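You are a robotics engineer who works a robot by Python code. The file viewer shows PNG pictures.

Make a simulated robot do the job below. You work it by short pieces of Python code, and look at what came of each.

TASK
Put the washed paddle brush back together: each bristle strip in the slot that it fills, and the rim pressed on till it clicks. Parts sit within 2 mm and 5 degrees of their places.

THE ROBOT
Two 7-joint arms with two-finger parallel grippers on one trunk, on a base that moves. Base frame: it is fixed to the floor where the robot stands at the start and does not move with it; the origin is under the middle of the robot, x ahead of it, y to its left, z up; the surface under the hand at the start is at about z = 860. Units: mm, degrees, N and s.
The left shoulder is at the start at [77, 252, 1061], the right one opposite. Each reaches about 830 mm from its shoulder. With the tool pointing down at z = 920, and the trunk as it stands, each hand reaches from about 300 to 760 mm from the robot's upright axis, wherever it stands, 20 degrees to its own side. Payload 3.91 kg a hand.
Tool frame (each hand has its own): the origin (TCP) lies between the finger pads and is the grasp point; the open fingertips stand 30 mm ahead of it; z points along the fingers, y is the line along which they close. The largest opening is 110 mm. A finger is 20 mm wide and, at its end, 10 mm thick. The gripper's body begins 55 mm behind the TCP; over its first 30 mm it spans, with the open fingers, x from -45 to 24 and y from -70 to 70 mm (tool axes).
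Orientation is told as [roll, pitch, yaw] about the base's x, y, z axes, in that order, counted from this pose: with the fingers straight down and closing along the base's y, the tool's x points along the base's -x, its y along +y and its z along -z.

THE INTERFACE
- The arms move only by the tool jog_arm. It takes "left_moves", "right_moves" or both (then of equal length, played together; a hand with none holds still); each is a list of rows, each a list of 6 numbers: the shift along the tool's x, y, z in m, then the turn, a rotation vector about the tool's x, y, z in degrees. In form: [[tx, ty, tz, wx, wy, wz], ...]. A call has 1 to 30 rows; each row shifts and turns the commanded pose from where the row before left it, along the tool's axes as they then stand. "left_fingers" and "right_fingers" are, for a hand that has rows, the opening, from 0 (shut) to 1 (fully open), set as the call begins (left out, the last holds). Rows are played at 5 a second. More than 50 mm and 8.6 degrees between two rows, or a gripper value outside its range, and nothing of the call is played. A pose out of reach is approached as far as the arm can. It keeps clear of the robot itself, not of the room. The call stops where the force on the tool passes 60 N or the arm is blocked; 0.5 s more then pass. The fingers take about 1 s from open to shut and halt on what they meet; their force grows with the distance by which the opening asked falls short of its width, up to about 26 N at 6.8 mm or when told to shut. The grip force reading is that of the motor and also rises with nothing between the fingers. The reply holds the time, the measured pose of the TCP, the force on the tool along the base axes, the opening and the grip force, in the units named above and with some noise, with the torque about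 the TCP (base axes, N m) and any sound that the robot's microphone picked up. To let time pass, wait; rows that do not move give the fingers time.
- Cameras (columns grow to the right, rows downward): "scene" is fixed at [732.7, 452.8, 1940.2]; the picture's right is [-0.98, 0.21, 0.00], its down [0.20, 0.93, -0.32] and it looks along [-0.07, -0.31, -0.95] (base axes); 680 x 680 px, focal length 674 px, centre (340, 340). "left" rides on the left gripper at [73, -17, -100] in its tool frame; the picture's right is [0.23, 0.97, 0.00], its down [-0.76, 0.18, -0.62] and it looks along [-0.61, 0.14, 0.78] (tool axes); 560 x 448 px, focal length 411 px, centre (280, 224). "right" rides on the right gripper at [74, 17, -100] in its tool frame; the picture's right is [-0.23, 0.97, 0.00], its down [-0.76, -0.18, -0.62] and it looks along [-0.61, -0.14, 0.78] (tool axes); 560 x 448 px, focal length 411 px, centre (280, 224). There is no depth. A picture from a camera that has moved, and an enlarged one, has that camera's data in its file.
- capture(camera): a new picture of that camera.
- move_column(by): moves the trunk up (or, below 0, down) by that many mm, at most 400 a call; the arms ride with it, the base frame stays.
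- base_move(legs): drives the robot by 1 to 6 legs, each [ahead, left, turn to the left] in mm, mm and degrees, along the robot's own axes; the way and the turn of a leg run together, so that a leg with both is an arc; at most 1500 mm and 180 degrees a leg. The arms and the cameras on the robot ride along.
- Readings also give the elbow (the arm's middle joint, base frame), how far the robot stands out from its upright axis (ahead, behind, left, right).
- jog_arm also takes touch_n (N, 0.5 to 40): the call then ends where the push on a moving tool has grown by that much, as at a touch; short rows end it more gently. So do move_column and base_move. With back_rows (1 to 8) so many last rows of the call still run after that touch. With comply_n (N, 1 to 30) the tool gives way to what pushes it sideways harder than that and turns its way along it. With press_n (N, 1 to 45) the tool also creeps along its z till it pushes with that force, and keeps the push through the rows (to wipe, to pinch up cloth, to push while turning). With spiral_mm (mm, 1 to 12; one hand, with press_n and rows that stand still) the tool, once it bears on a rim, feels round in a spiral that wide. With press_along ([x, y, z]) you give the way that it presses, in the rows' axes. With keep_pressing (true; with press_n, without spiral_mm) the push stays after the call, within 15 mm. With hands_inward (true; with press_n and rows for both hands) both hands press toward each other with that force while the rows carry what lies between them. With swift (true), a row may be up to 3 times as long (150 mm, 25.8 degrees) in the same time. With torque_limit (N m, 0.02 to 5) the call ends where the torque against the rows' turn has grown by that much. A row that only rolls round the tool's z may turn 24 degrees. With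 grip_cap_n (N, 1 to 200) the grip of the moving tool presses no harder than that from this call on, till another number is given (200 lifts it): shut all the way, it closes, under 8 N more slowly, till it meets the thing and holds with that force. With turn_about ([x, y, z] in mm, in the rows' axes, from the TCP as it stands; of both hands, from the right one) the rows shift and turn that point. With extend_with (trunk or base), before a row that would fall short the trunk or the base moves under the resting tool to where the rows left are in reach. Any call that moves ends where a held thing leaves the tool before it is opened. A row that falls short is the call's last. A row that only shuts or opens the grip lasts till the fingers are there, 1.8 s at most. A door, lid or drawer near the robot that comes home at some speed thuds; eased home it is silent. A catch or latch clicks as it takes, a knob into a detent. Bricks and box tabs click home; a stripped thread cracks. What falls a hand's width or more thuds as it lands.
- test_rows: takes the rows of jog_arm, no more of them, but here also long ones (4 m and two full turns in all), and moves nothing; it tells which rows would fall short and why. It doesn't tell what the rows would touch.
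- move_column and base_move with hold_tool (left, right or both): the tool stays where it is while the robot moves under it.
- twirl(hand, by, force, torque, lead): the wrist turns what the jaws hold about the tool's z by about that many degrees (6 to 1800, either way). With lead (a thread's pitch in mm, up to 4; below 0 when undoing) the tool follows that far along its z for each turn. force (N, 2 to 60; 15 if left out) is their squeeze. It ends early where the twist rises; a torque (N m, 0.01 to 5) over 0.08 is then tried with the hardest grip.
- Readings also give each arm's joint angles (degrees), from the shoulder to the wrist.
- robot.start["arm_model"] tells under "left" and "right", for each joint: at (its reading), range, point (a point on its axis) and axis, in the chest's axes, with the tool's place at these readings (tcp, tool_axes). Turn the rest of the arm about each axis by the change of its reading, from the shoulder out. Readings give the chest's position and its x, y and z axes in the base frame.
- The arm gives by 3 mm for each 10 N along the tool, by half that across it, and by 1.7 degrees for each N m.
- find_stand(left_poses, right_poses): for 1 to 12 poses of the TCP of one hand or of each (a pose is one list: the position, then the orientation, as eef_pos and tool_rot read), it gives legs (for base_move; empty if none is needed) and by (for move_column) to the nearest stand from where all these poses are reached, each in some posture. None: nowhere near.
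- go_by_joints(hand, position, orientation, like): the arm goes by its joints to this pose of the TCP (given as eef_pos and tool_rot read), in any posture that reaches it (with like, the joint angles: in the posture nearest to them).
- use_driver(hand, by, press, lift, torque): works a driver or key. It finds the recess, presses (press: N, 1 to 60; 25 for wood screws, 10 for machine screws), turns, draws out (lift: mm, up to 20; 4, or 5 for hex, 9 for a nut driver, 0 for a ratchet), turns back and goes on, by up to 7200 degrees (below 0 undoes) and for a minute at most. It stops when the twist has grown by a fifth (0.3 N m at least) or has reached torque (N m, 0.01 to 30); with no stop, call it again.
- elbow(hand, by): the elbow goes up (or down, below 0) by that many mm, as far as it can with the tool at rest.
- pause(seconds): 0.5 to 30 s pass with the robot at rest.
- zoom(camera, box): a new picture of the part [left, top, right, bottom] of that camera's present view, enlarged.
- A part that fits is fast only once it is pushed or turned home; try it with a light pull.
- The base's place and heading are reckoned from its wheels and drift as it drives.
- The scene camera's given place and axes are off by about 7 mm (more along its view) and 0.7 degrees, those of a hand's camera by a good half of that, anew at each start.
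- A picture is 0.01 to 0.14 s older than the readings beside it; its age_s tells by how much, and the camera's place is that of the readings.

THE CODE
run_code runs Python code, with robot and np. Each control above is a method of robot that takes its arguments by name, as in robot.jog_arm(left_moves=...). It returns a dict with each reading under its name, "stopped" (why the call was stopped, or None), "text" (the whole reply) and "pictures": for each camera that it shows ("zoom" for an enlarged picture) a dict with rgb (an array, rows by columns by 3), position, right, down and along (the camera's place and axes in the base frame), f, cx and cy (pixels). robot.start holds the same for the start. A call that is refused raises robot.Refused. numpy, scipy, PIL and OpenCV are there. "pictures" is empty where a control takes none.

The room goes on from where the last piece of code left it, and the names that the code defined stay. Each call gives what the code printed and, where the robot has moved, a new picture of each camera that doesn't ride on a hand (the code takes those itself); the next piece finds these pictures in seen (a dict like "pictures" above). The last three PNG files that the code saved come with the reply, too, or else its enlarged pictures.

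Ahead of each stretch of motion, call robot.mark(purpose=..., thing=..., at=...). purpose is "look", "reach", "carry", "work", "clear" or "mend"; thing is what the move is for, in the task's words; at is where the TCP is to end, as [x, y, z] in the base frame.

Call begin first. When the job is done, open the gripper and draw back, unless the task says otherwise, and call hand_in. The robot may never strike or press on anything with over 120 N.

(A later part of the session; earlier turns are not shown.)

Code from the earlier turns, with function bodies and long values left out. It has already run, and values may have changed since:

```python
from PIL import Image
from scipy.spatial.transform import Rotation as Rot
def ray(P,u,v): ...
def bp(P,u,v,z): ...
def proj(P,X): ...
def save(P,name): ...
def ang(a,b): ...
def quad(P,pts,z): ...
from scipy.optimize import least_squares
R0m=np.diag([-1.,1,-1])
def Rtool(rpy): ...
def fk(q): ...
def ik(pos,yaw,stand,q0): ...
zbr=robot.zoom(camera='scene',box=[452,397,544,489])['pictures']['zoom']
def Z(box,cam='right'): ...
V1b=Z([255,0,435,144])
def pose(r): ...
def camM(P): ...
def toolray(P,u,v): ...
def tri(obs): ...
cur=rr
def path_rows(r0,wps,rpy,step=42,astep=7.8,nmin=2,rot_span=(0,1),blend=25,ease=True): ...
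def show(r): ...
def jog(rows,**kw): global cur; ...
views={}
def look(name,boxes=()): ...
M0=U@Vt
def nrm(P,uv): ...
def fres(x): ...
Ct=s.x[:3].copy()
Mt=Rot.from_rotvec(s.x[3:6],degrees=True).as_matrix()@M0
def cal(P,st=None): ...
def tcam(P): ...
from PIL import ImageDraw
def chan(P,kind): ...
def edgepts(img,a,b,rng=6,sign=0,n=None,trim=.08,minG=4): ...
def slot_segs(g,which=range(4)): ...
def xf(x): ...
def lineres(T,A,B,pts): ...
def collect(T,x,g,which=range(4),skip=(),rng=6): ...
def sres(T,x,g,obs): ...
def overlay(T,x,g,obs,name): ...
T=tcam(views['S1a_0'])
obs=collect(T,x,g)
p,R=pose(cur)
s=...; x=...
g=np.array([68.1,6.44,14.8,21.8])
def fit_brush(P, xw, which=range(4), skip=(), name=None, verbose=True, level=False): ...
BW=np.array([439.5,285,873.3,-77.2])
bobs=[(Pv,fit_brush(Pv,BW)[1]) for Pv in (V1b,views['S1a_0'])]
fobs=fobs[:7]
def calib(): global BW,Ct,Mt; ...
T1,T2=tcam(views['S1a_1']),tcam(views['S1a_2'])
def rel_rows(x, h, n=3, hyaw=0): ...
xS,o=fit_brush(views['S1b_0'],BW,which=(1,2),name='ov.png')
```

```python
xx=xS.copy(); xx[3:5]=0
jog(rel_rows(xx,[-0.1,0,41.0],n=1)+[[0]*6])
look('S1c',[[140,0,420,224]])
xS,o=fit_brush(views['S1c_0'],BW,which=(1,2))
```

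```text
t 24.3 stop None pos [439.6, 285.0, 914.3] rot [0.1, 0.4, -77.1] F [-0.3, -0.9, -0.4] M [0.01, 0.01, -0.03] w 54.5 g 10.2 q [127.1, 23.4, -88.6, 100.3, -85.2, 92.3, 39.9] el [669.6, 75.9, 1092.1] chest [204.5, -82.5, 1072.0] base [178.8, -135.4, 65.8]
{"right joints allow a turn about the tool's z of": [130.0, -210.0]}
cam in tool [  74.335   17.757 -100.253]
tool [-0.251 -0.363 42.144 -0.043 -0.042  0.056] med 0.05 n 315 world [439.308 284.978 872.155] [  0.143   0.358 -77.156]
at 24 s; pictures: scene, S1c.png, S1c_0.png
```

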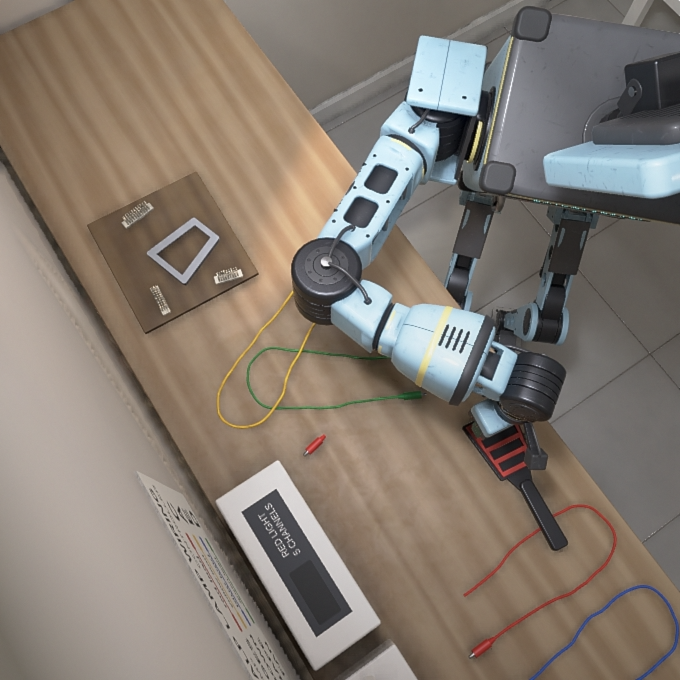

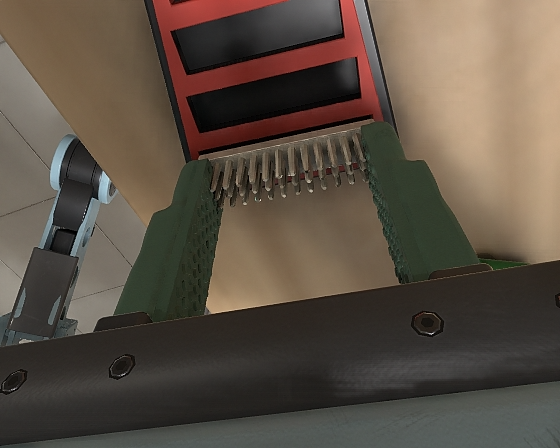

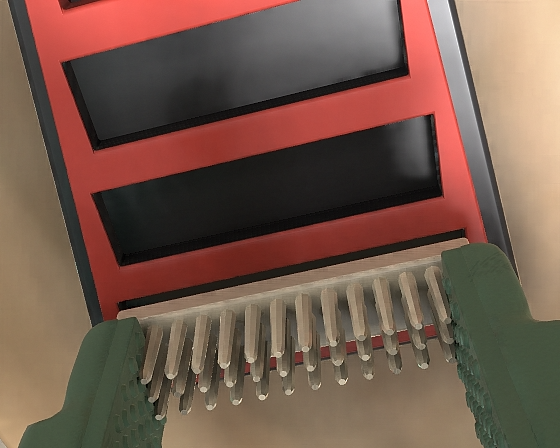

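```python
jog([[-0.0001,-0.0003,0.002,0,0,0]]+[[0,0,0.0015,0,0,0]]*6,touch_n=4)
look('S1d',[[140,0,420,224]])
xS,o=fit_brush(views['S1d_0'],BW,which=(1,2))
```

```text
t 26.4 stop stopped in row 7 (right hand): the force on the tool changed by as much as was asked; the commanded pose now lies on the row's line, as far along as the tool got pos [439.7, 283.8, 905.7] rot [0.1, 0.4, -77.1] F [0.3, -0.1, -0.5] M [0.03, -0.03, 0.0] w 54.5 g 10.3 q [126.3, 23.4, -89.1, 100.6, -86.1, 91.6, 40.1] el [670.9, 75.0, 1083.4] chest [204.5, -82.6, 1072.0] base [178.8, -135.4, 65.8]
{"right joints allow a turn about the tool's z of": [130.0, -210.0], 'stopped in row 7 (right hand)': "the force on the tool changed by as much as was asked; the commanded pose now lies on the row's line, as far along as the tool got"}
cam in tool [ 76.303  17.182 -98.84 ]
tool [ 0.092 -0.018 33.029 -0.013 -0.11   0.052] med 0.05 n 343 world [439.667 284.123 872.672] [  0.113   0.29  -77.152]
at 26 s; pictures: scene, S1d.png, S1d_0.png
```

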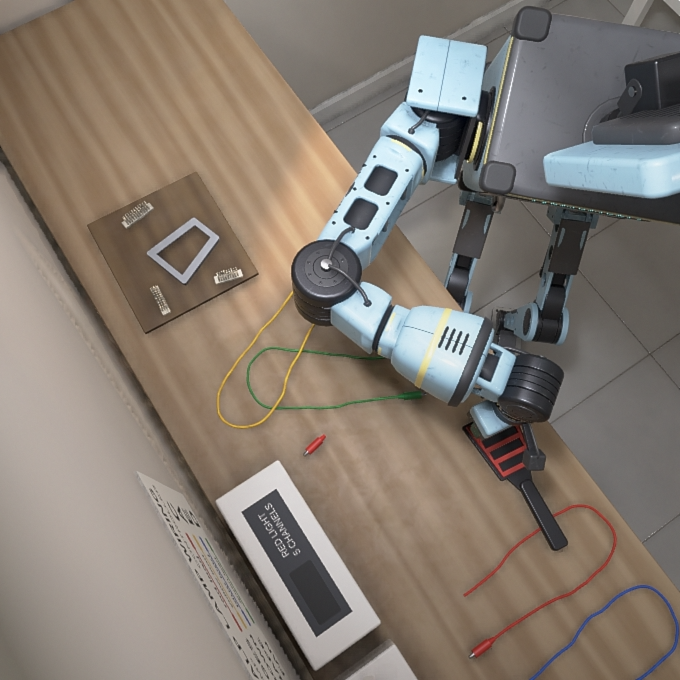

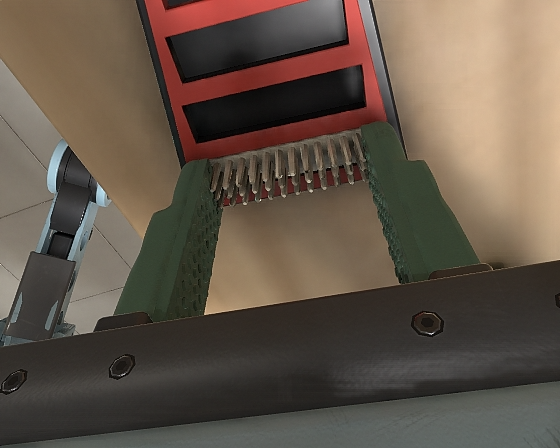

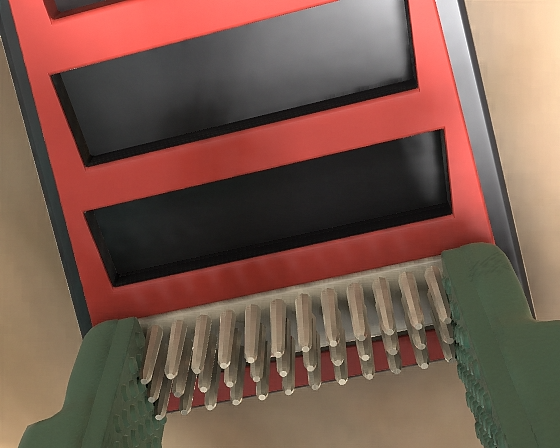

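```python
def scene2robot(X):
    a=np.radians(-0.6); Rz=np.array([[np.cos(a),-np.sin(a)],[np.sin(a),np.cos(a)]]); return Rz@(np.array(X[:2])-[992.1,-94.9])+[985.3,-108.4]
print(scene2robot([447.1,291.9]),scene2robot([957.4,-206.5]),scene2robot([939,-35.6]),scene2robot([818.8,-54.5]))
def release_and_go(thing_old,thing_new,xy,yaw,w_rel,w_new,zh=934):
    p,R=pose(cur)
    robot.mark(purpose='clear',thing=thing_old,at=[float(p[0]),float(p[1]),950])
    jog([[0]*6],right_fingers=w_rel/110)
    p,R=pose(cur); d=np.array(xy)-p[:2]; d/=np.linalg.norm(d)
    rows=path_rows(cur,[[p[0],p[1],958],[xy[0]-50*d[0],xy[1]-50*d[1],958],[xy[0],xy[1],zh]],[0,0,yaw],rot_span=(.07,.95),blend=26)
    print(len(rows),robot.test_rows(right_moves=rows)['text'])
    robot.mark(purpose='reach',thing=thing_new,at=[float(xy[0]),float(xy[1]),907])
    jog(rows+[[0]*6],right_fingers=w_new/110)
release_and_go('longest bristle strip','second longest bristle strip',scene2robot([957.4,-206.5]),-61.1,64,64)
look('A1',[[170,40,390,216]])
save(Z([452,397,544,489],'scene'),'sc.png')
```

```text
[444.38  284.086] [ 949.433 -219.631] [932.824 -48.547] [812.433 -66.187]
t 27.1 stop None pos [439.6, 283.9, 905.7] rot [0.1, 0.4, -77.1] F [-0.5, 0.3, 1.3] M [0.01, 0.03, 0.02] w 64.5 g 0.0 q [126.3, 23.4, -89.1, 100.6, -86.1, 91.6, 40.1] el [670.9, 75.0, 1083.4] chest [204.5, -82.6, 1072.0] base [178.8, -135.4, 65.8]
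{'left_mean force': [-0.09, 0.09, -0.08], 'right_mean force': [0.13, 0.04, 0.09], "right joints allow a turn about the tool's z of": [130.0, -210.0]}
21 every row is in reach
t 31.7 stop None pos [950.3, -219.3, 932.9] rot [-0.2, 0.1, -61.2] F [0.0, -0.5, 1.0] M [0.01, 0.02, -0.01] w 64.5 g 0.1 q [115.4, 111.4, -76.0, 84.1, -88.0, 97.9, -80.0] el [697.1, -388.3, 1081.6] chest [204.7, -82.1, 1073.4] base [178.8, -135.4, 65.8]
{"right joints allow a turn about the tool's z of": [250.0, -90.0]}
cam in tool [  73.933   16.806 -100.13 ]
at 32 s; pictures: scene, A1.png, A1_0.png, sc.png
```

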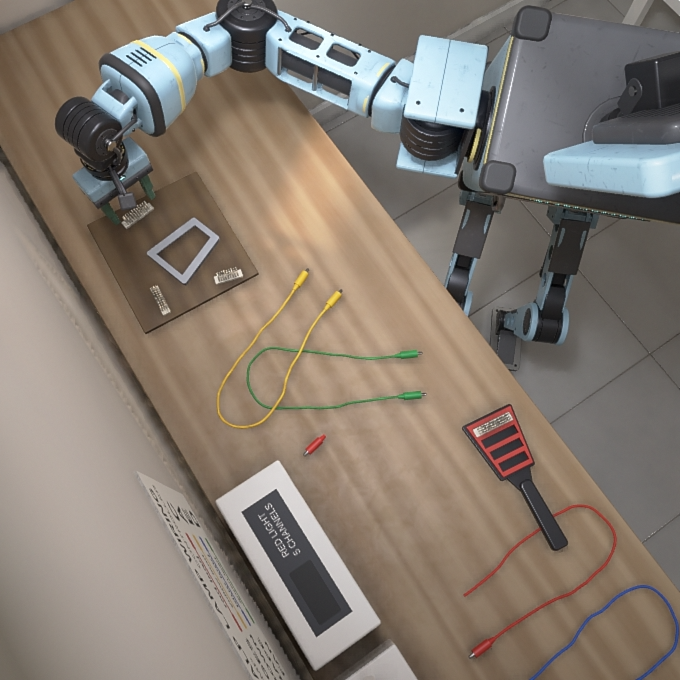

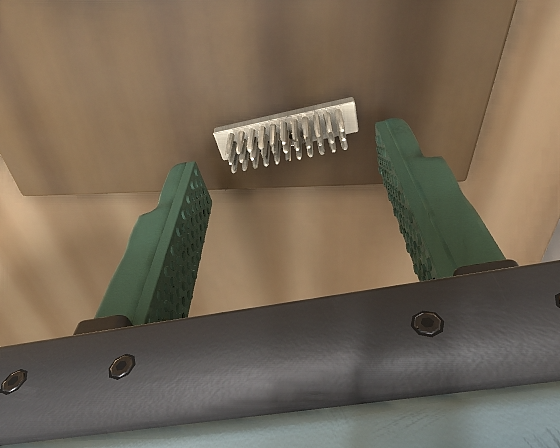

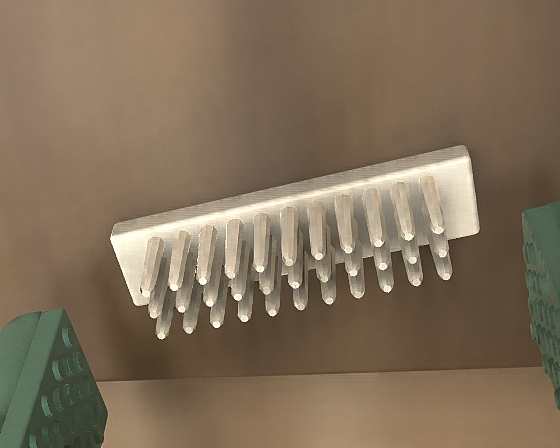

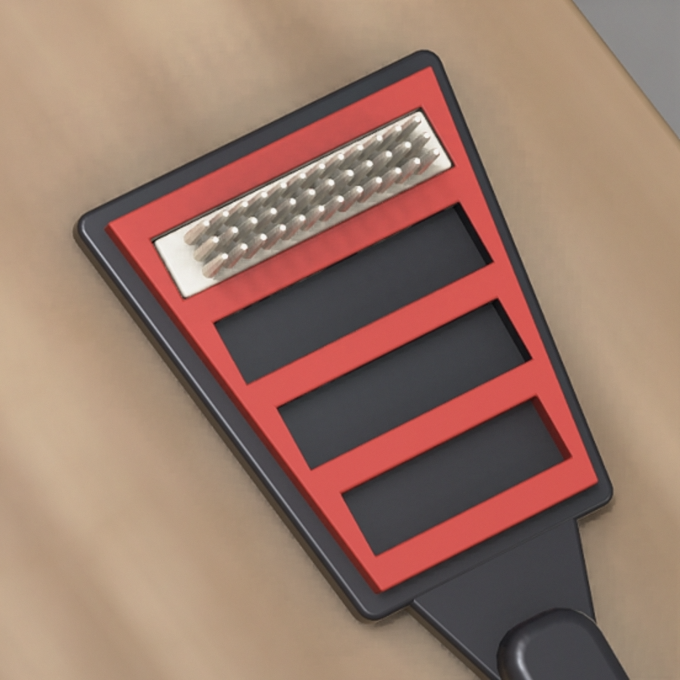

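```python
Ls=[67.2,60.75,54.3,47.9]
def strip_from_top(P,pts,L):
    # pts: near-left, near-right, far-right, far-left top corners; result in tool frame, level in the world
    T=tcam(P); p,R=pose(P['st']); yaw=P['st']['right_tool_rot'][2]; tl=Rot.from_matrix(R.T@Rtool([0,0,yaw])).as_rotvec(degrees=True)
    Xm=np.array([[6.7,-L/2,0],[6.7,L/2,0],[-6.7,L/2,0],[-6.7,-L/2,0]])[:len(pts)]
    def f(v):
        t,Rr=xf(np.r_[v[:3],tl[:2],v[3]]); return (proj(T,Xm@Rr.T+t)-np.array(pts)).ravel()
    s=least_squares(f,[0,0,50,0]); x=np.r_[s.x[:3],tl[:2],s.x[3]]; print('strip',x,'res',np.abs(s.fun).max().round(1),'world',p+R@x[:3]); return x
xA=strip_from_top(views['A1_0'],[(109,237),(470,156),(480,233),(134,306)],Ls[1])
assert abs(xA[0])<4 and abs(xA[1])<4 and 56<xA[2]<63
jog(rel_rows(xA,[0,0,33.2])+[[0]*6])
look('A2',[[180,70,400,246]])
```

```text
strip [-1.132 -0.915 59.543 -0.2   -0.1   -0.25 ] res 0.8 world [ 949.811 -220.742  873.359]
t 32.7 stop None pos [949.6, -220.5, 907.1] rot [-0.2, 0.1, -60.7] F [0.4, 0.7, 0.2] M [0.0, -0.01, -0.03] w 64.5 g 0.0 q [116.6, 112.1, -81.3, 85.0, -88.0, 93.7, -80.4] el [695.8, -392.9, 1077.4] chest [204.7, -82.2, 1073.6] base [178.8, -135.4, 65.8]
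{"right joints allow a turn about the tool's z of": [250.0, -90.0]}
cam in tool [  73.177   17.913 -100.036]
at 33 s; pictures: scene, A2.png, A2_0.png
```

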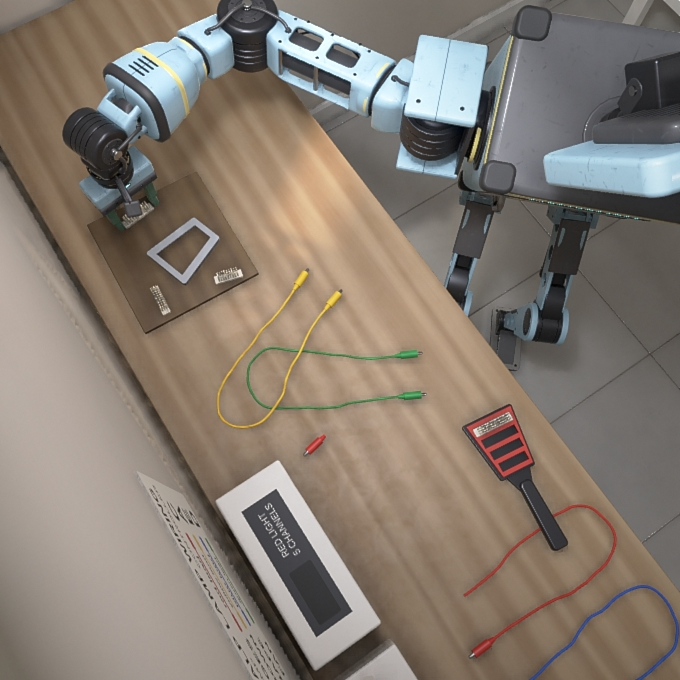

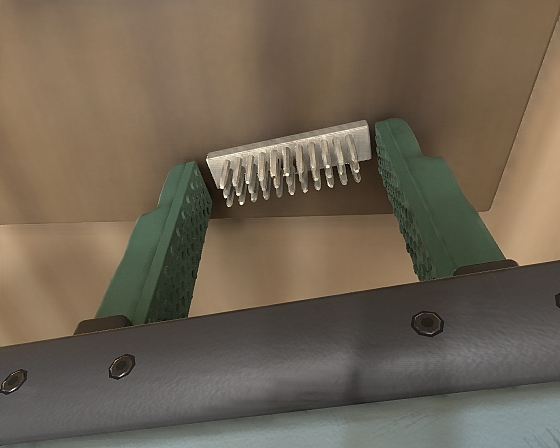

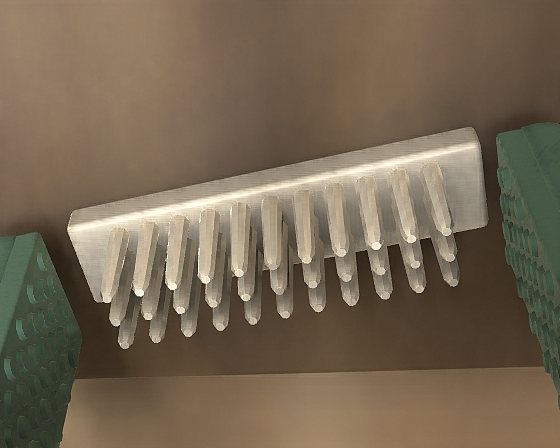

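```python
xA=strip_from_top(views['A2_0'],[(66,229),(481,142),(488,226),(96,304)],Ls[1])
BW=np.array([439.5,284.7,872.8,-77.15])
def slotw(i): return BW[:3]+Rtool([0,0,BW[3]])[:,0]*21.8*i
def grip_and_carry(i,thing,wexp):
    jog([[0]*6],right_fingers=0,grip_cap_n=12)
    assert abs(cur['right_width']-wexp)<2.5
    p,R=pose(cur); s=slotw(i); d=s[:2]-p[:2]; d/=np.linalg.norm(d)
    rows=path_rows(cur,[[p[0],p[1],960],[s[0]-30*d[0],s[1]-30*d[1],960],[s[0],s[1],935]],[0,0.2,BW[3]],rot_span=(.06,.95),blend=28)
    print(len(rows),robot.test_rows(right_moves=rows)['text'])
    robot.mark(purpose='carry',thing=thing,at=[float(s[0]),float(s[1]),906])
    jog(rows+[[0]*6])
grip_and_carry(1,'second longest bristle strip',48.1)
look('S2a',[[150,0,410,208],[190,130,284,205],[300,100,394,175]])
xS,o=fit_brush(views['S2a_0'],BW,which=(2,3))
```

```text
strip [ 0.375  0.476 33.527 -0.2   -0.1   -0.032] res 1.1 world [ 949.701 -219.947  873.572]
t 34.1 stop None pos [949.5, -220.4, 907.0] rot [-0.2, 0.1, -60.7] F [0.2, 0.5, -0.3] M [0.02, 0.02, -0.03] w 48.1 g 9.6 q [116.6, 112.1, -81.3, 85.0, -88.0, 93.7, -80.4] el [695.8, -392.9, 1077.4] chest [204.6, -82.1, 1073.6] base [178.8, -135.4, 65.8]
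{'left_mean force': [-0.02, 0.08, -0.26], 'right_mean force': [-0.04, -0.05, 0.11], "right joints allow a turn about the tool's z of": [250.0, -90.0]}
21 every row is in reach
t 38.9 stop None pos [435.2, 307.5, 932.4] rot [0.2, 0.1, -77.1] F [-0.5, 0.2, 0.4] M [-0.01, 0.0, 0.01] w 48.1 g 9.7 q [123.3, 19.5, -81.2, 93.9, -88.5, 99.0, 37.5] el [648.0, 89.0, 1073.6] chest [204.6, -82.1, 1073.1] base [178.8, -135.4, 65.8]
{"right joints allow a turn about the tool's z of": [130.0, -210.0]}
cam in tool [ 74.406  17.555 -99.71 ]
tool [-22.619  -1.196  58.892   0.055   0.171  -0.009] med 0.1 n 268 world [439.261 285.33  873.465] [  0.145   0.271 -77.09 ]
at 39 s; pictures: scene, S2a_0.png, S2a_1.png, S2a_2.png
```

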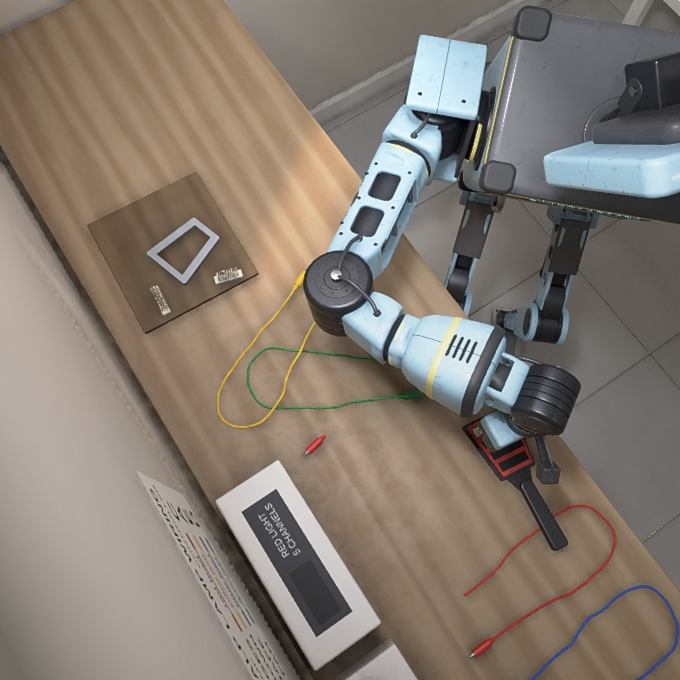

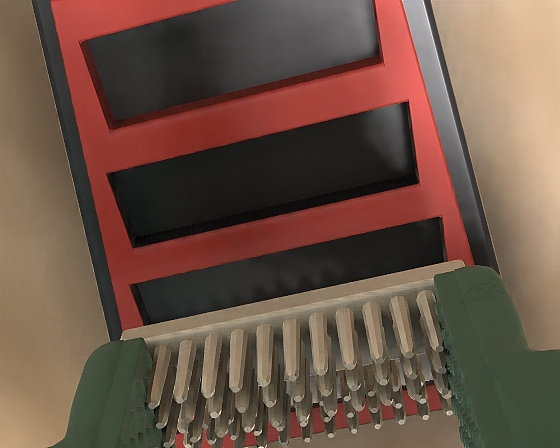

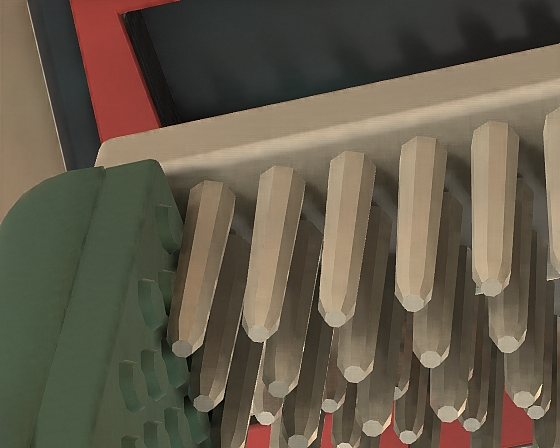

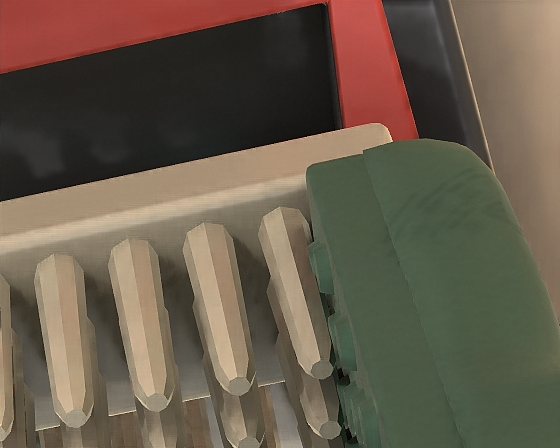

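```python
def inhand(n,uv1,uv2,L):
    T1,T2=tcam(views[n+'_1']),tcam(views[n+'_2'])
    f=lambda z:np.linalg.norm(bp(T1,*uv1,z[0])-bp(T2,*uv2,z[0]))-(L-0.2)
    z=least_squares(f,[39.]).x[0]; a,b=bp(T1,*uv1,z),bp(T2,*uv2,z); h=(a+b)/2-[6.72,0,0]; y=ang(a,b)-90; print('in hand',h,y); return h,y
print(inhand('S1a',(57,152),(438,111),Ls[0]))
h,hy=inhand('S2a',(102,141),(385,121),Ls[1])
def slot_frame(x,i):
    t,R=xf(x); y=x.copy(); y[:3]=t+R[:,0]*21.8*i; print('slot',i+1,y); return y
jog(rel_rows(slot_frame(xS,1),h+[0,0,3],hyaw=hy)+[[0]*6])
look('S2b',[[140,0,420,224]])
xS,o=fit_brush(views['S2b_0'],BW,which=(2,3)); slot_frame(xS,1)
```

```text
in hand [ 0.009  0.025 39.197] 0.06384960270685269
(array([ 0.009,  0.025, 39.197]), np.float64(0.06384960270685269))
in hand [ 0.222  0.    38.954] 0.08292297944223037
slot 2 [-0.82  -1.2   58.827  0.055  0.171 -0.009]
t 40.0 stop None pos [434.0, 306.0, 916.2] rot [0.2, 0.1, -77.1] F [0.2, 0.1, 0.1] M [0.0, -0.02, 0.0] w 48.1 g 9.8 q [121.9, 19.8, -82.1, 94.9, -89.8, 97.8, 37.9] el [651.1, 90.8, 1061.8] chest [204.7, -82.1, 1073.1] base [178.8, -135.4, 65.8]
{"right joints allow a turn about the tool's z of": [130.0, -210.0]}
cam in tool [ 73.617  18.292 -97.908]
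tool [-20.714  -0.159  42.701   0.048   0.22   -0.015] med 0.11 n 280 world [438.598 285.879 873.462] [  0.152   0.32  -77.084]
slot 2 [ 1.086 -0.165 42.618  0.048  0.22  -0.015]
at 40 s; pictures: scene, S2b.png, S2b_0.png
```

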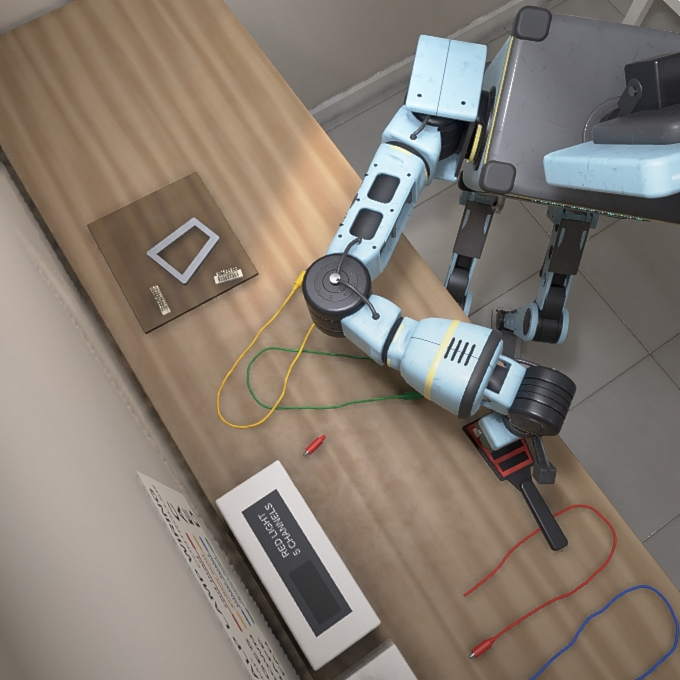

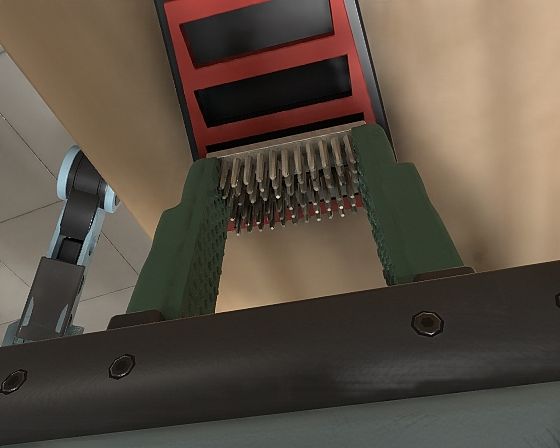

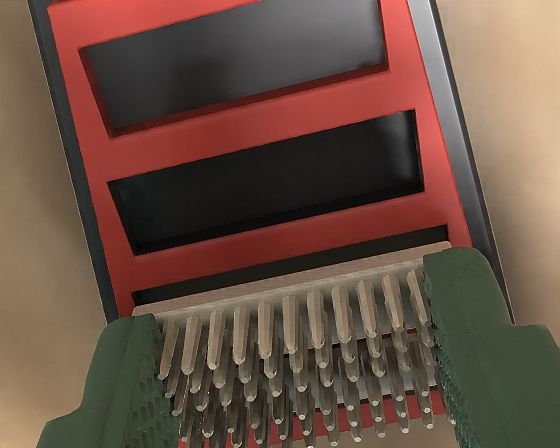

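```python
def finish(i,n,which,skip=(),level=False):
    global xS
    for k in range(3):
        y=slot_frame(xS,i); e=y[:3]-h
        if max(abs(e[0]),abs(e[1]))<0.42 and abs(y[5]-hy)<0.35: break
        dz=max(0,min(2,e[2]-1.6))
        jog([[float(e[0]/1000),float(e[1]/1000),float(dz/1000),0,0,float(y[5]-hy)],[0]*6])
        look(n+'c',[[140,0,420,224]]); xS,o=fit_brush(views[n+'c_0'],BW,which=which,skip=skip,level=level)
    else:
        print('not aligned'); return
    m=int(np.ceil((e[2]+6+2.2-1.5)/1.5))
    jog([[float(e[0]*.8/1000),float(e[1]*.8/1000),0.0015,0,0,0]]+[[0,0,0.0015,0,0,0]]*m,touch_n=4)
    look(n+'d',[[140,0,420,224]]); xS,o=fit_brush(views[n+'d_0'],BW,which=which,skip=skip,level=level); slot_frame(xS,i)
finish(1,'S2',(2,3))
```

```text
slot 2 [ 1.086 -0.165 42.618  0.048  0.22  -0.015]
t 40.5 stop None pos [435.2, 305.2, 913.9] rot [0.2, 0.1, -77.1] F [0.0, 0.0, -0.8] M [0.0, 0.01, 0.03] w 48.1 g 9.8 q [121.8, 19.8, -82.1, 94.9, -89.9, 97.7, 37.9] el [650.7, 89.1, 1062.8] chest [204.7, -82.0, 1073.1] base [178.8, -135.4, 65.8]
{"right joints allow a turn about the tool's z of": [130.0, -210.0]}
cam in tool [ 75.14   16.595 -99.912]
tool [-21.021   0.118  41.573   0.073   0.226   0.007] med 0.1 n 285 world [440.133 284.839 872.291] [  0.127   0.326 -77.107]
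slot 2 [ 0.779  0.121 41.487  0.073  0.226  0.007]
t 41.0 stop None pos [434.1, 305.6, 913.3] rot [0.2, 0.1, -77.1] F [-0.7, -0.1, -0.1] M [0.02, -0.01, -0.01] w 48.1 g 10.1 q [121.7, 19.6, -82.2, 94.5, -90.1, 97.6, 37.8] el [651.0, 89.4, 1062.2] chest [204.6, -81.9, 1073.1] base [178.8, -135.4, 65.8]
{"right joints allow a turn about the tool's z of": [130.0, -210.0]}
cam in tool [ 75.169  16.907 -99.111]
tool [-22.527   0.603  40.258   0.075   0.241   0.005] med 0.12 n 299 world [439.838 283.876 873.005] [  0.125   0.341 -77.104]
slot 2 [-0.728  0.605 40.166  0.075  0.241  0.005]
t 41.5 stop None pos [434.9, 306.6, 913.7] rot [0.2, 0.1, -77.1] F [-0.2, 0.0, 0.2] M [-0.01, 0.03, -0.02] w 48.1 g 10.4 q [121.7, 19.7, -82.2, 94.6, -90.1, 97.6, 37.7] el [651.0, 89.3, 1061.3] chest [204.7, -82.0, 1073.1] base [178.8, -135.4, 65.8]
{"right joints allow a turn about the tool's z of": [130.0, -210.0]}
cam in tool [ 74.053  18.189 -98.708]
tool [-22.028  -0.369  40.279   0.065   0.222   0.019] med 0.1 n 297 world [439.58  285.146 873.382] [  0.134   0.322 -77.119]
not aligned
at 42 s; pictures: scene, S2c.png, S2c_0.png
```

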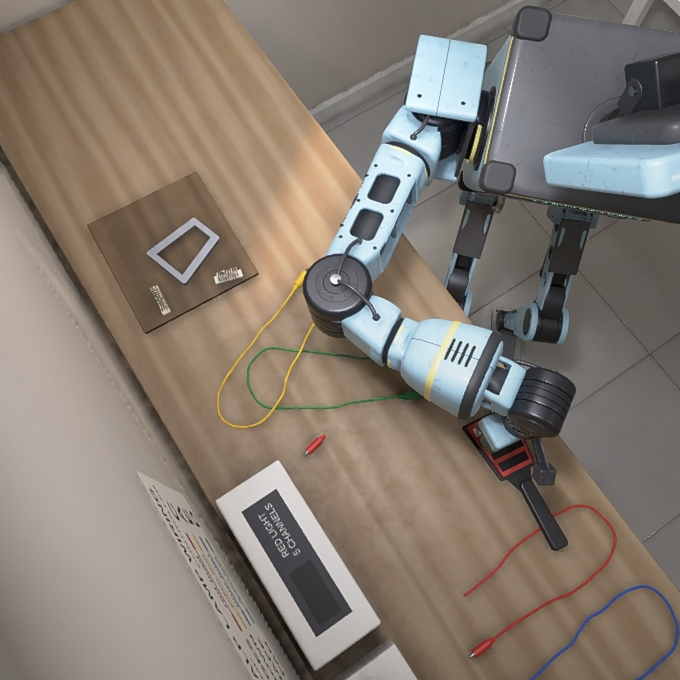

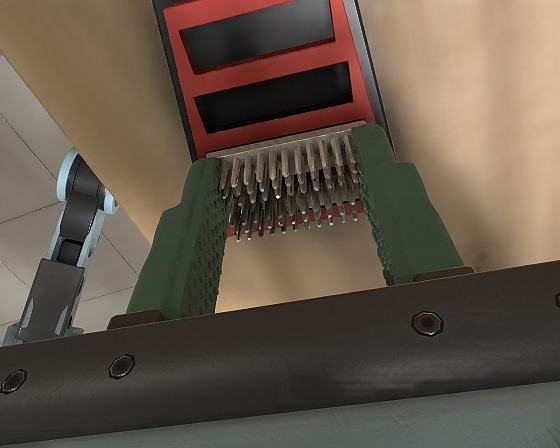

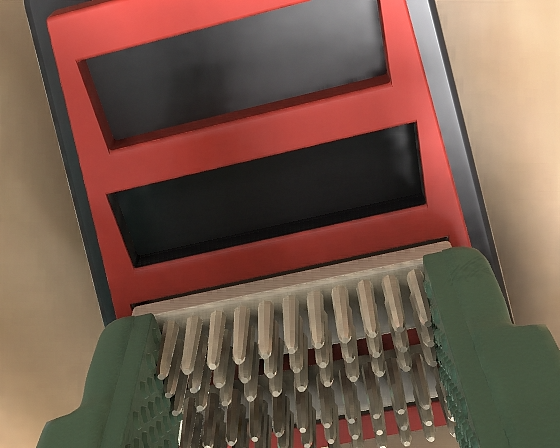

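```python
def insert(i,n,which,skip=(),level=False,gain=.7):
    global xS
    y=slot_frame(xS,i); e=y[:3]-h
    m=int(np.ceil((e[2]+6+2.2-.5)/1.5))
    jog([[float(e[0]*gain/1000),float(e[1]*gain/1000),0.0005,0,0,float((y[5]-hy)*gain)]]+[[0,0,0.0015,0,0,0]]*m,touch_n=4)
    look(n+'d',[[140,0,420,224]]); xS,o=fit_brush(views[n+'d_0'],BW,which=which,skip=skip,level=level); slot_frame(xS,i)
insert(1,'S2',(2,3))
```

```text
slot 2 [-0.228 -0.361 40.195  0.065  0.222  0.019]
t 43.1 stop None pos [434.4, 305.9, 906.0] rot [0.1, 0.2, -77.1] F [0.2, -0.1, 3.3] M [-0.02, 0.05, -0.04] w 48.1 g 10.1 q [120.9, 19.9, -82.6, 95.0, -90.7, 96.9, 37.8] el [654.7, 89.2, 1059.9] chest [204.6, -82.1, 1073.2] base [178.8, -135.3, 65.8]
{"right joints allow a turn about the tool's z of": [130.0, -210.0]}
cam in tool [ 74.152  17.898 -99.111]
tool [-21.037   0.199  32.922   0.013   0.18    0.036] med 0.13 n 313 world [439.321 285.564 873.005] [  0.087   0.38  -77.136]
slot 2 [ 0.763  0.213 32.854  0.013  0.18   0.036]
at 43 s; pictures: scene, S2d.png, S2d_0.png
```

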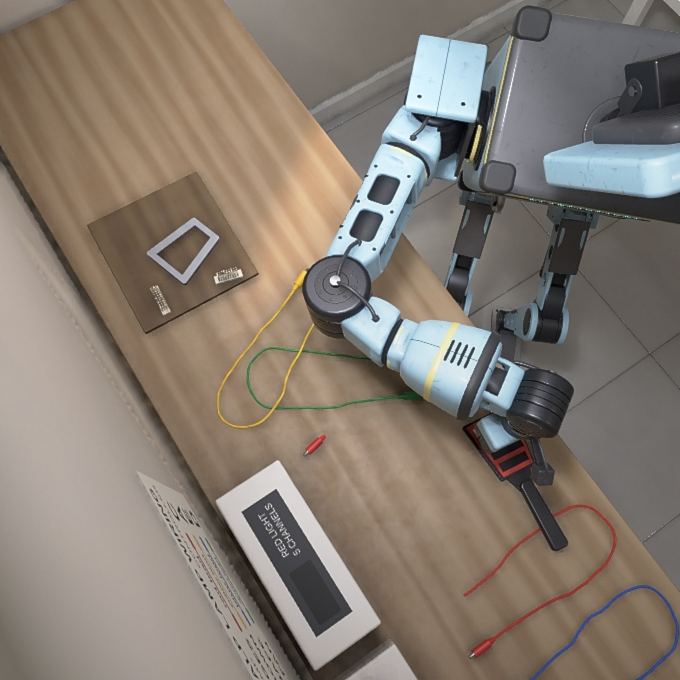

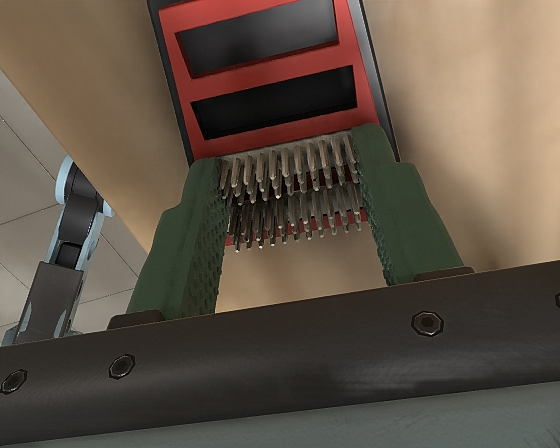

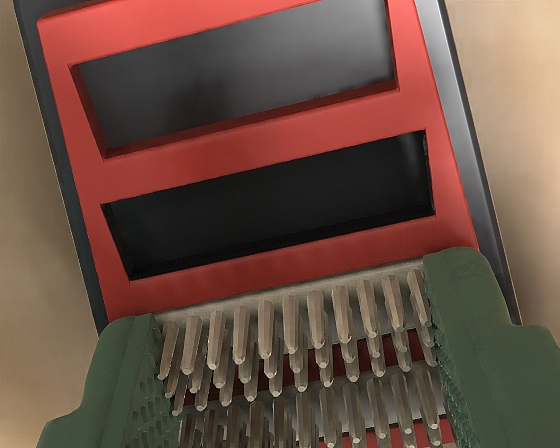

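```python
release_and_go('second longest bristle strip','third bristle strip',scene2robot([939,-35.6]),16.2,58,58)
look('C1',[[170,40,390,216]])
save(Z([452,397,544,489],'scene'),'sc.png')
```

```text
t 43.7 stop None pos [434.9, 305.8, 903.4] rot [0.0, 0.2, -76.6] F [0.5, 0.4, 0.3] M [0.05, 0.01, 0.02] w 58.1 g 0.0 q [120.8, 19.9, -82.7, 95.0, -90.9, 96.8, 37.4] el [654.1, 90.1, 1056.1] chest [204.7, -82.0, 1073.1] base [178.8, -135.3, 65.8]
{'left_mean force': [0.12, 0.09, 0.08], 'right_mean force': [0.29, 0.02, 1.87], "right joints allow a turn about the tool's z of": [130.0, -210.0]}
18 every row is in reach
t 48.0 stop None pos [932.0, -51.8, 933.6] rot [0.2, -0.1, 15.7] F [0.0, -1.4, -0.5] M [0.0, 0.0, -0.01] w 58.0 g 0.0 q [110.8, 93.1, -68.7, 86.1, -90.0, 99.6, -136.9] el [753.6, -296.7, 1070.2] chest [205.7, -80.9, 1072.5] base [178.8, -135.4, 65.8]
{"right joints allow a turn about the tool's z of": [310.0, -30.0]}
cam in tool [ 73.622  16.825 -97.771]
at 48 s; pictures: scene, C1.png, C1_0.png, sc.png
```

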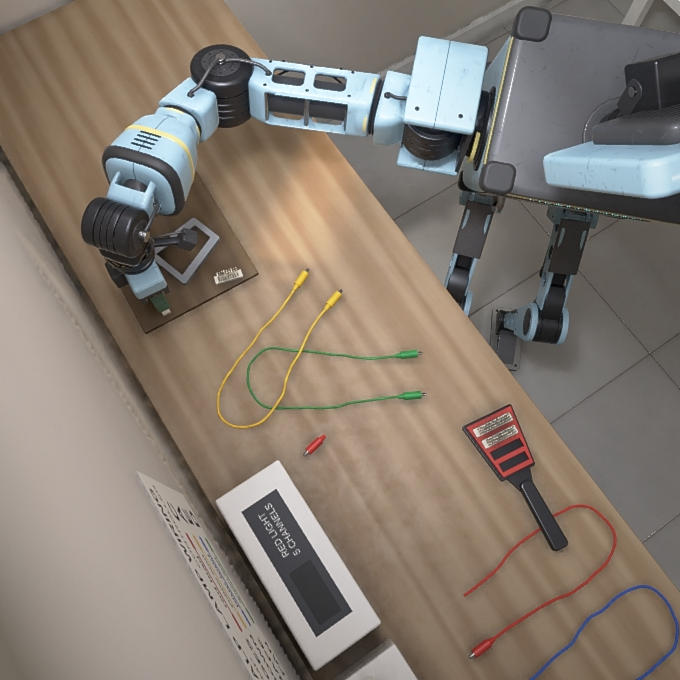

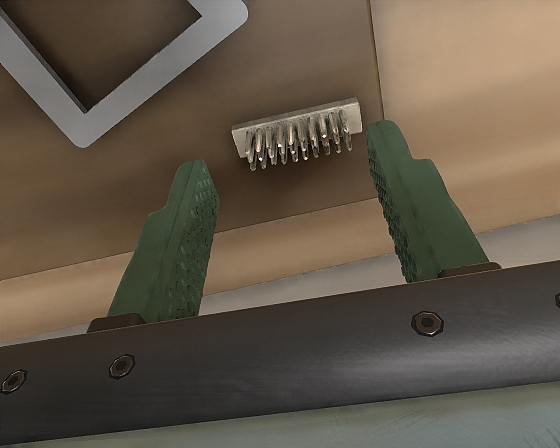

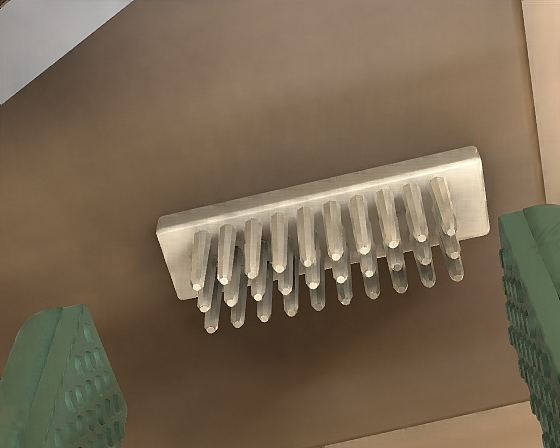

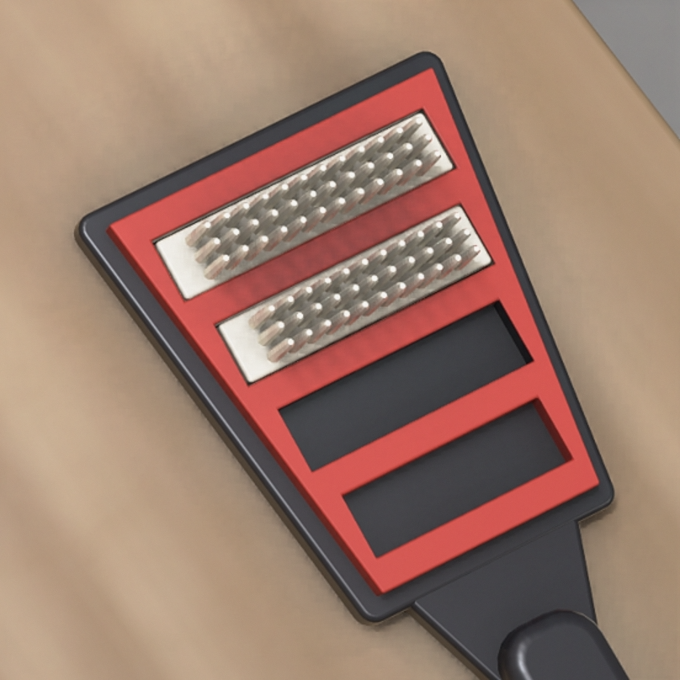

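```python
Wr=Z([0,0,260,208]); Wr['st']=cur; views['C1_rim']=Wr
xC=strip_from_top(views['C1_0'],[(155,231),(480,156),(491,234),(178,301)],Ls[2])
assert abs(xC[0])<6 and abs(xC[1])<6 and 55<xC[2]<64
jog(rel_rows(xC,[0,0,33.2])+[[0]*6])
look('C2',[[180,70,400,246]])
```

```text
strip [-1.361  3.919 58.743  0.2    0.1   -0.389] res 1.4 world [932.293 -47.434 874.874]
t 49.1 stop None pos [932.5, -46.6, 909.3] rot [-0.2, 0.1, 16.3] F [-0.7, 0.3, 0.2] M [-0.02, -0.01, -0.01] w 58.0 g 0.0 q [108.3, 92.7, -70.4, 86.4, -89.8, 95.8, -136.8] el [751.8, -291.4, 1068.3] chest [205.7, -80.9, 1072.5] base [178.8, -135.4, 65.8]
{"right joints allow a turn about the tool's z of": [300.0, -30.0]}
cam in tool [ 73.439  17.748 -98.135]
at 49 s; pictures: scene, C2.png, C2_0.png
```

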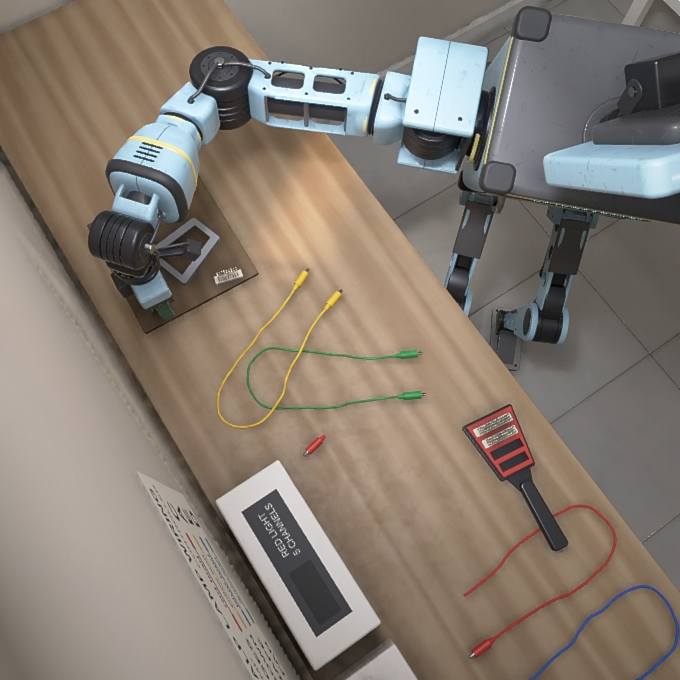

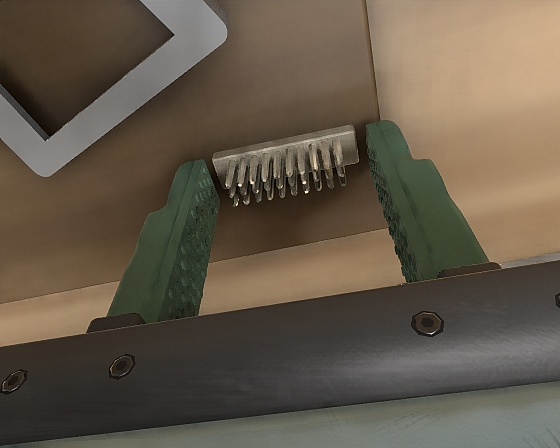

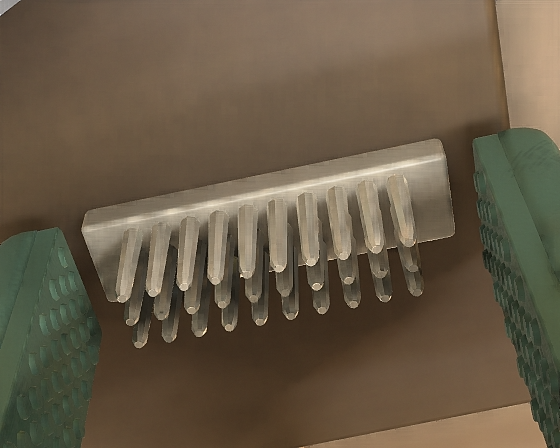

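```python
xC=strip_from_top(views['C2_0'],[(81,230),(446,154),(456,235),(107,303)],Ls[2])
grip_and_carry(2,'third bristle strip',41.7)
look('S3a',[[150,0,410,208],[190,130,284,205],[300,100,394,175]])
xS,o=fit_brush(views['S3a_0'],BW,which=(3,),level=True)
```

```text
strip [-0.678 -1.096 34.471 -0.2   -0.1    0.132] res 1.1 world [933.434 -47.594 874.832]
t 50.6 stop None pos [932.7, -46.6, 909.5] rot [-0.2, 0.1, 16.3] F [-0.1, -0.2, 0.2] M [-0.03, -0.02, -0.02] w 41.5 g 12.5 q [108.3, 92.7, -70.4, 86.4, -89.8, 95.8, -136.8] el [751.8, -291.4, 1068.3] chest [205.7, -80.9, 1072.5] base [178.8, -135.4, 65.8]
{'left_mean force': [-0.06, -0.09, -0.22], 'right_mean force': [0.24, -0.02, -0.3], "right joints allow a turn about the tool's z of": [300.0, -30.0]}
19 every row is in reach
t 55.1 stop None pos [427.3, 325.3, 935.3] rot [-0.1, 0.4, -76.9] F [0.2, -0.4, -0.5] M [-0.01, 0.02, -0.03] w 41.2 g 12.7 q [123.8, 16.6, -81.4, 89.3, -88.8, 98.6, 35.5] el [636.1, 101.5, 1075.6] chest [204.5, -82.2, 1072.6] base [178.8, -135.4, 65.8]
{"right joints allow a turn about the tool's z of": [140.0, -200.0]}
cam in tool [ 73.206  16.494 -99.52 ]
tool [-40.989   2.433  61.069  -0.1    -0.395   0.354] med 0.23 n 142 world [438.759 286.321 873.942] [ -0.001   0.005 -77.254]
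at 55 s; pictures: scene, S3a_0.png, S3a_1.png, S3a_2.png
```

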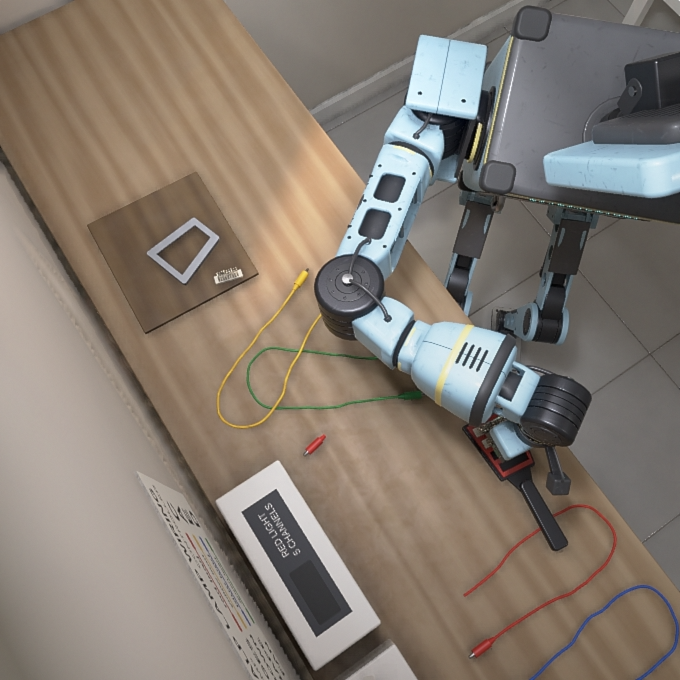

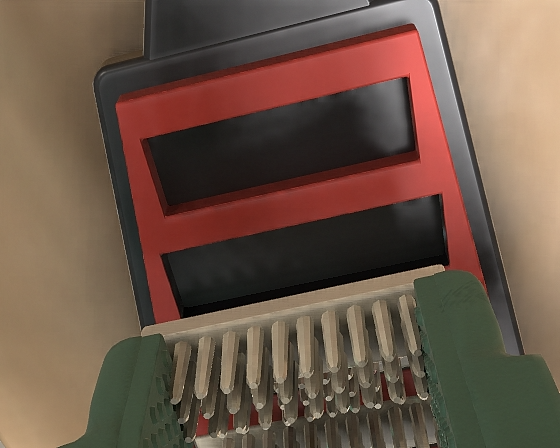

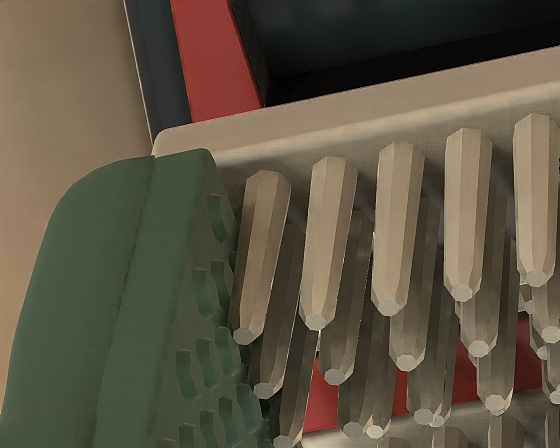

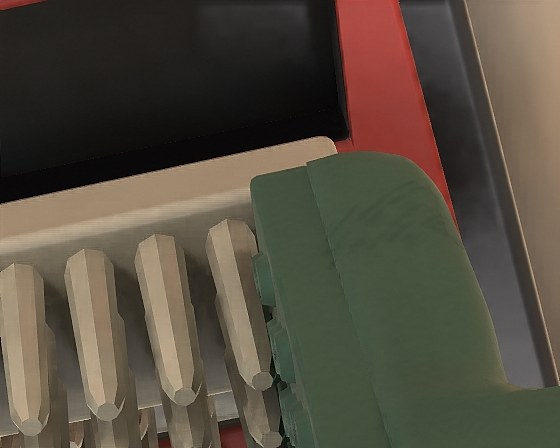

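```python
h,hy=inhand('S3a',(158,130),(332,134),Ls[2])
xS,o=fit_brush(views['S3a_0'],BW,which=(2,3),skip=((2,3),))
jog(rel_rows(slot_frame(xS,2),h+[0,0,2.5],hyaw=hy)+[[0]*6])
look('S3b',[[140,0,420,224]])
xS,o=fit_brush(views['S3b_0'],BW,which=(3,),name='ov.png'); slot_frame(xS,2)
```

```text
in hand [-0.646  0.102 40.52 ] 0.1445048340543451
tool [-40.954   2.43   61.363  -0.088   0.014   0.366] med 0.15 n 225 world [438.747 286.357 873.648] [ -0.015   0.413 -77.266]
slot 3 [ 2.645  2.708 61.353 -0.088  0.014  0.366]
t 55.9 stop None pos [429.2, 330.0, 915.8] rot [0.3, 0.1, -77.3] F [0.6, 0.4, -0.1] M [0.03, 0.01, -0.01] w 41.2 g 12.8 q [122.4, 16.0, -82.6, 88.1, -90.5, 97.5, 35.1] el [630.8, 101.0, 1066.9] chest [204.5, -82.1, 1072.6] base [178.8, -135.4, 65.8]
{"right joints allow a turn about the tool's z of": [130.0, -200.0]}
cam in tool [  73.939   16.638 -100.685]
tool [-45.841  -0.388  45.113   0.809   1.26    0.06 ] med 0.09 n 137 world [439.112 285.324 870.606] [ -0.51    1.359 -77.363]
slot 3 [-2.251 -0.336 44.155  0.809  1.26   0.06 ]
at 56 s; pictures: scene, S3b.png, S3b_0.png, ov.png
```

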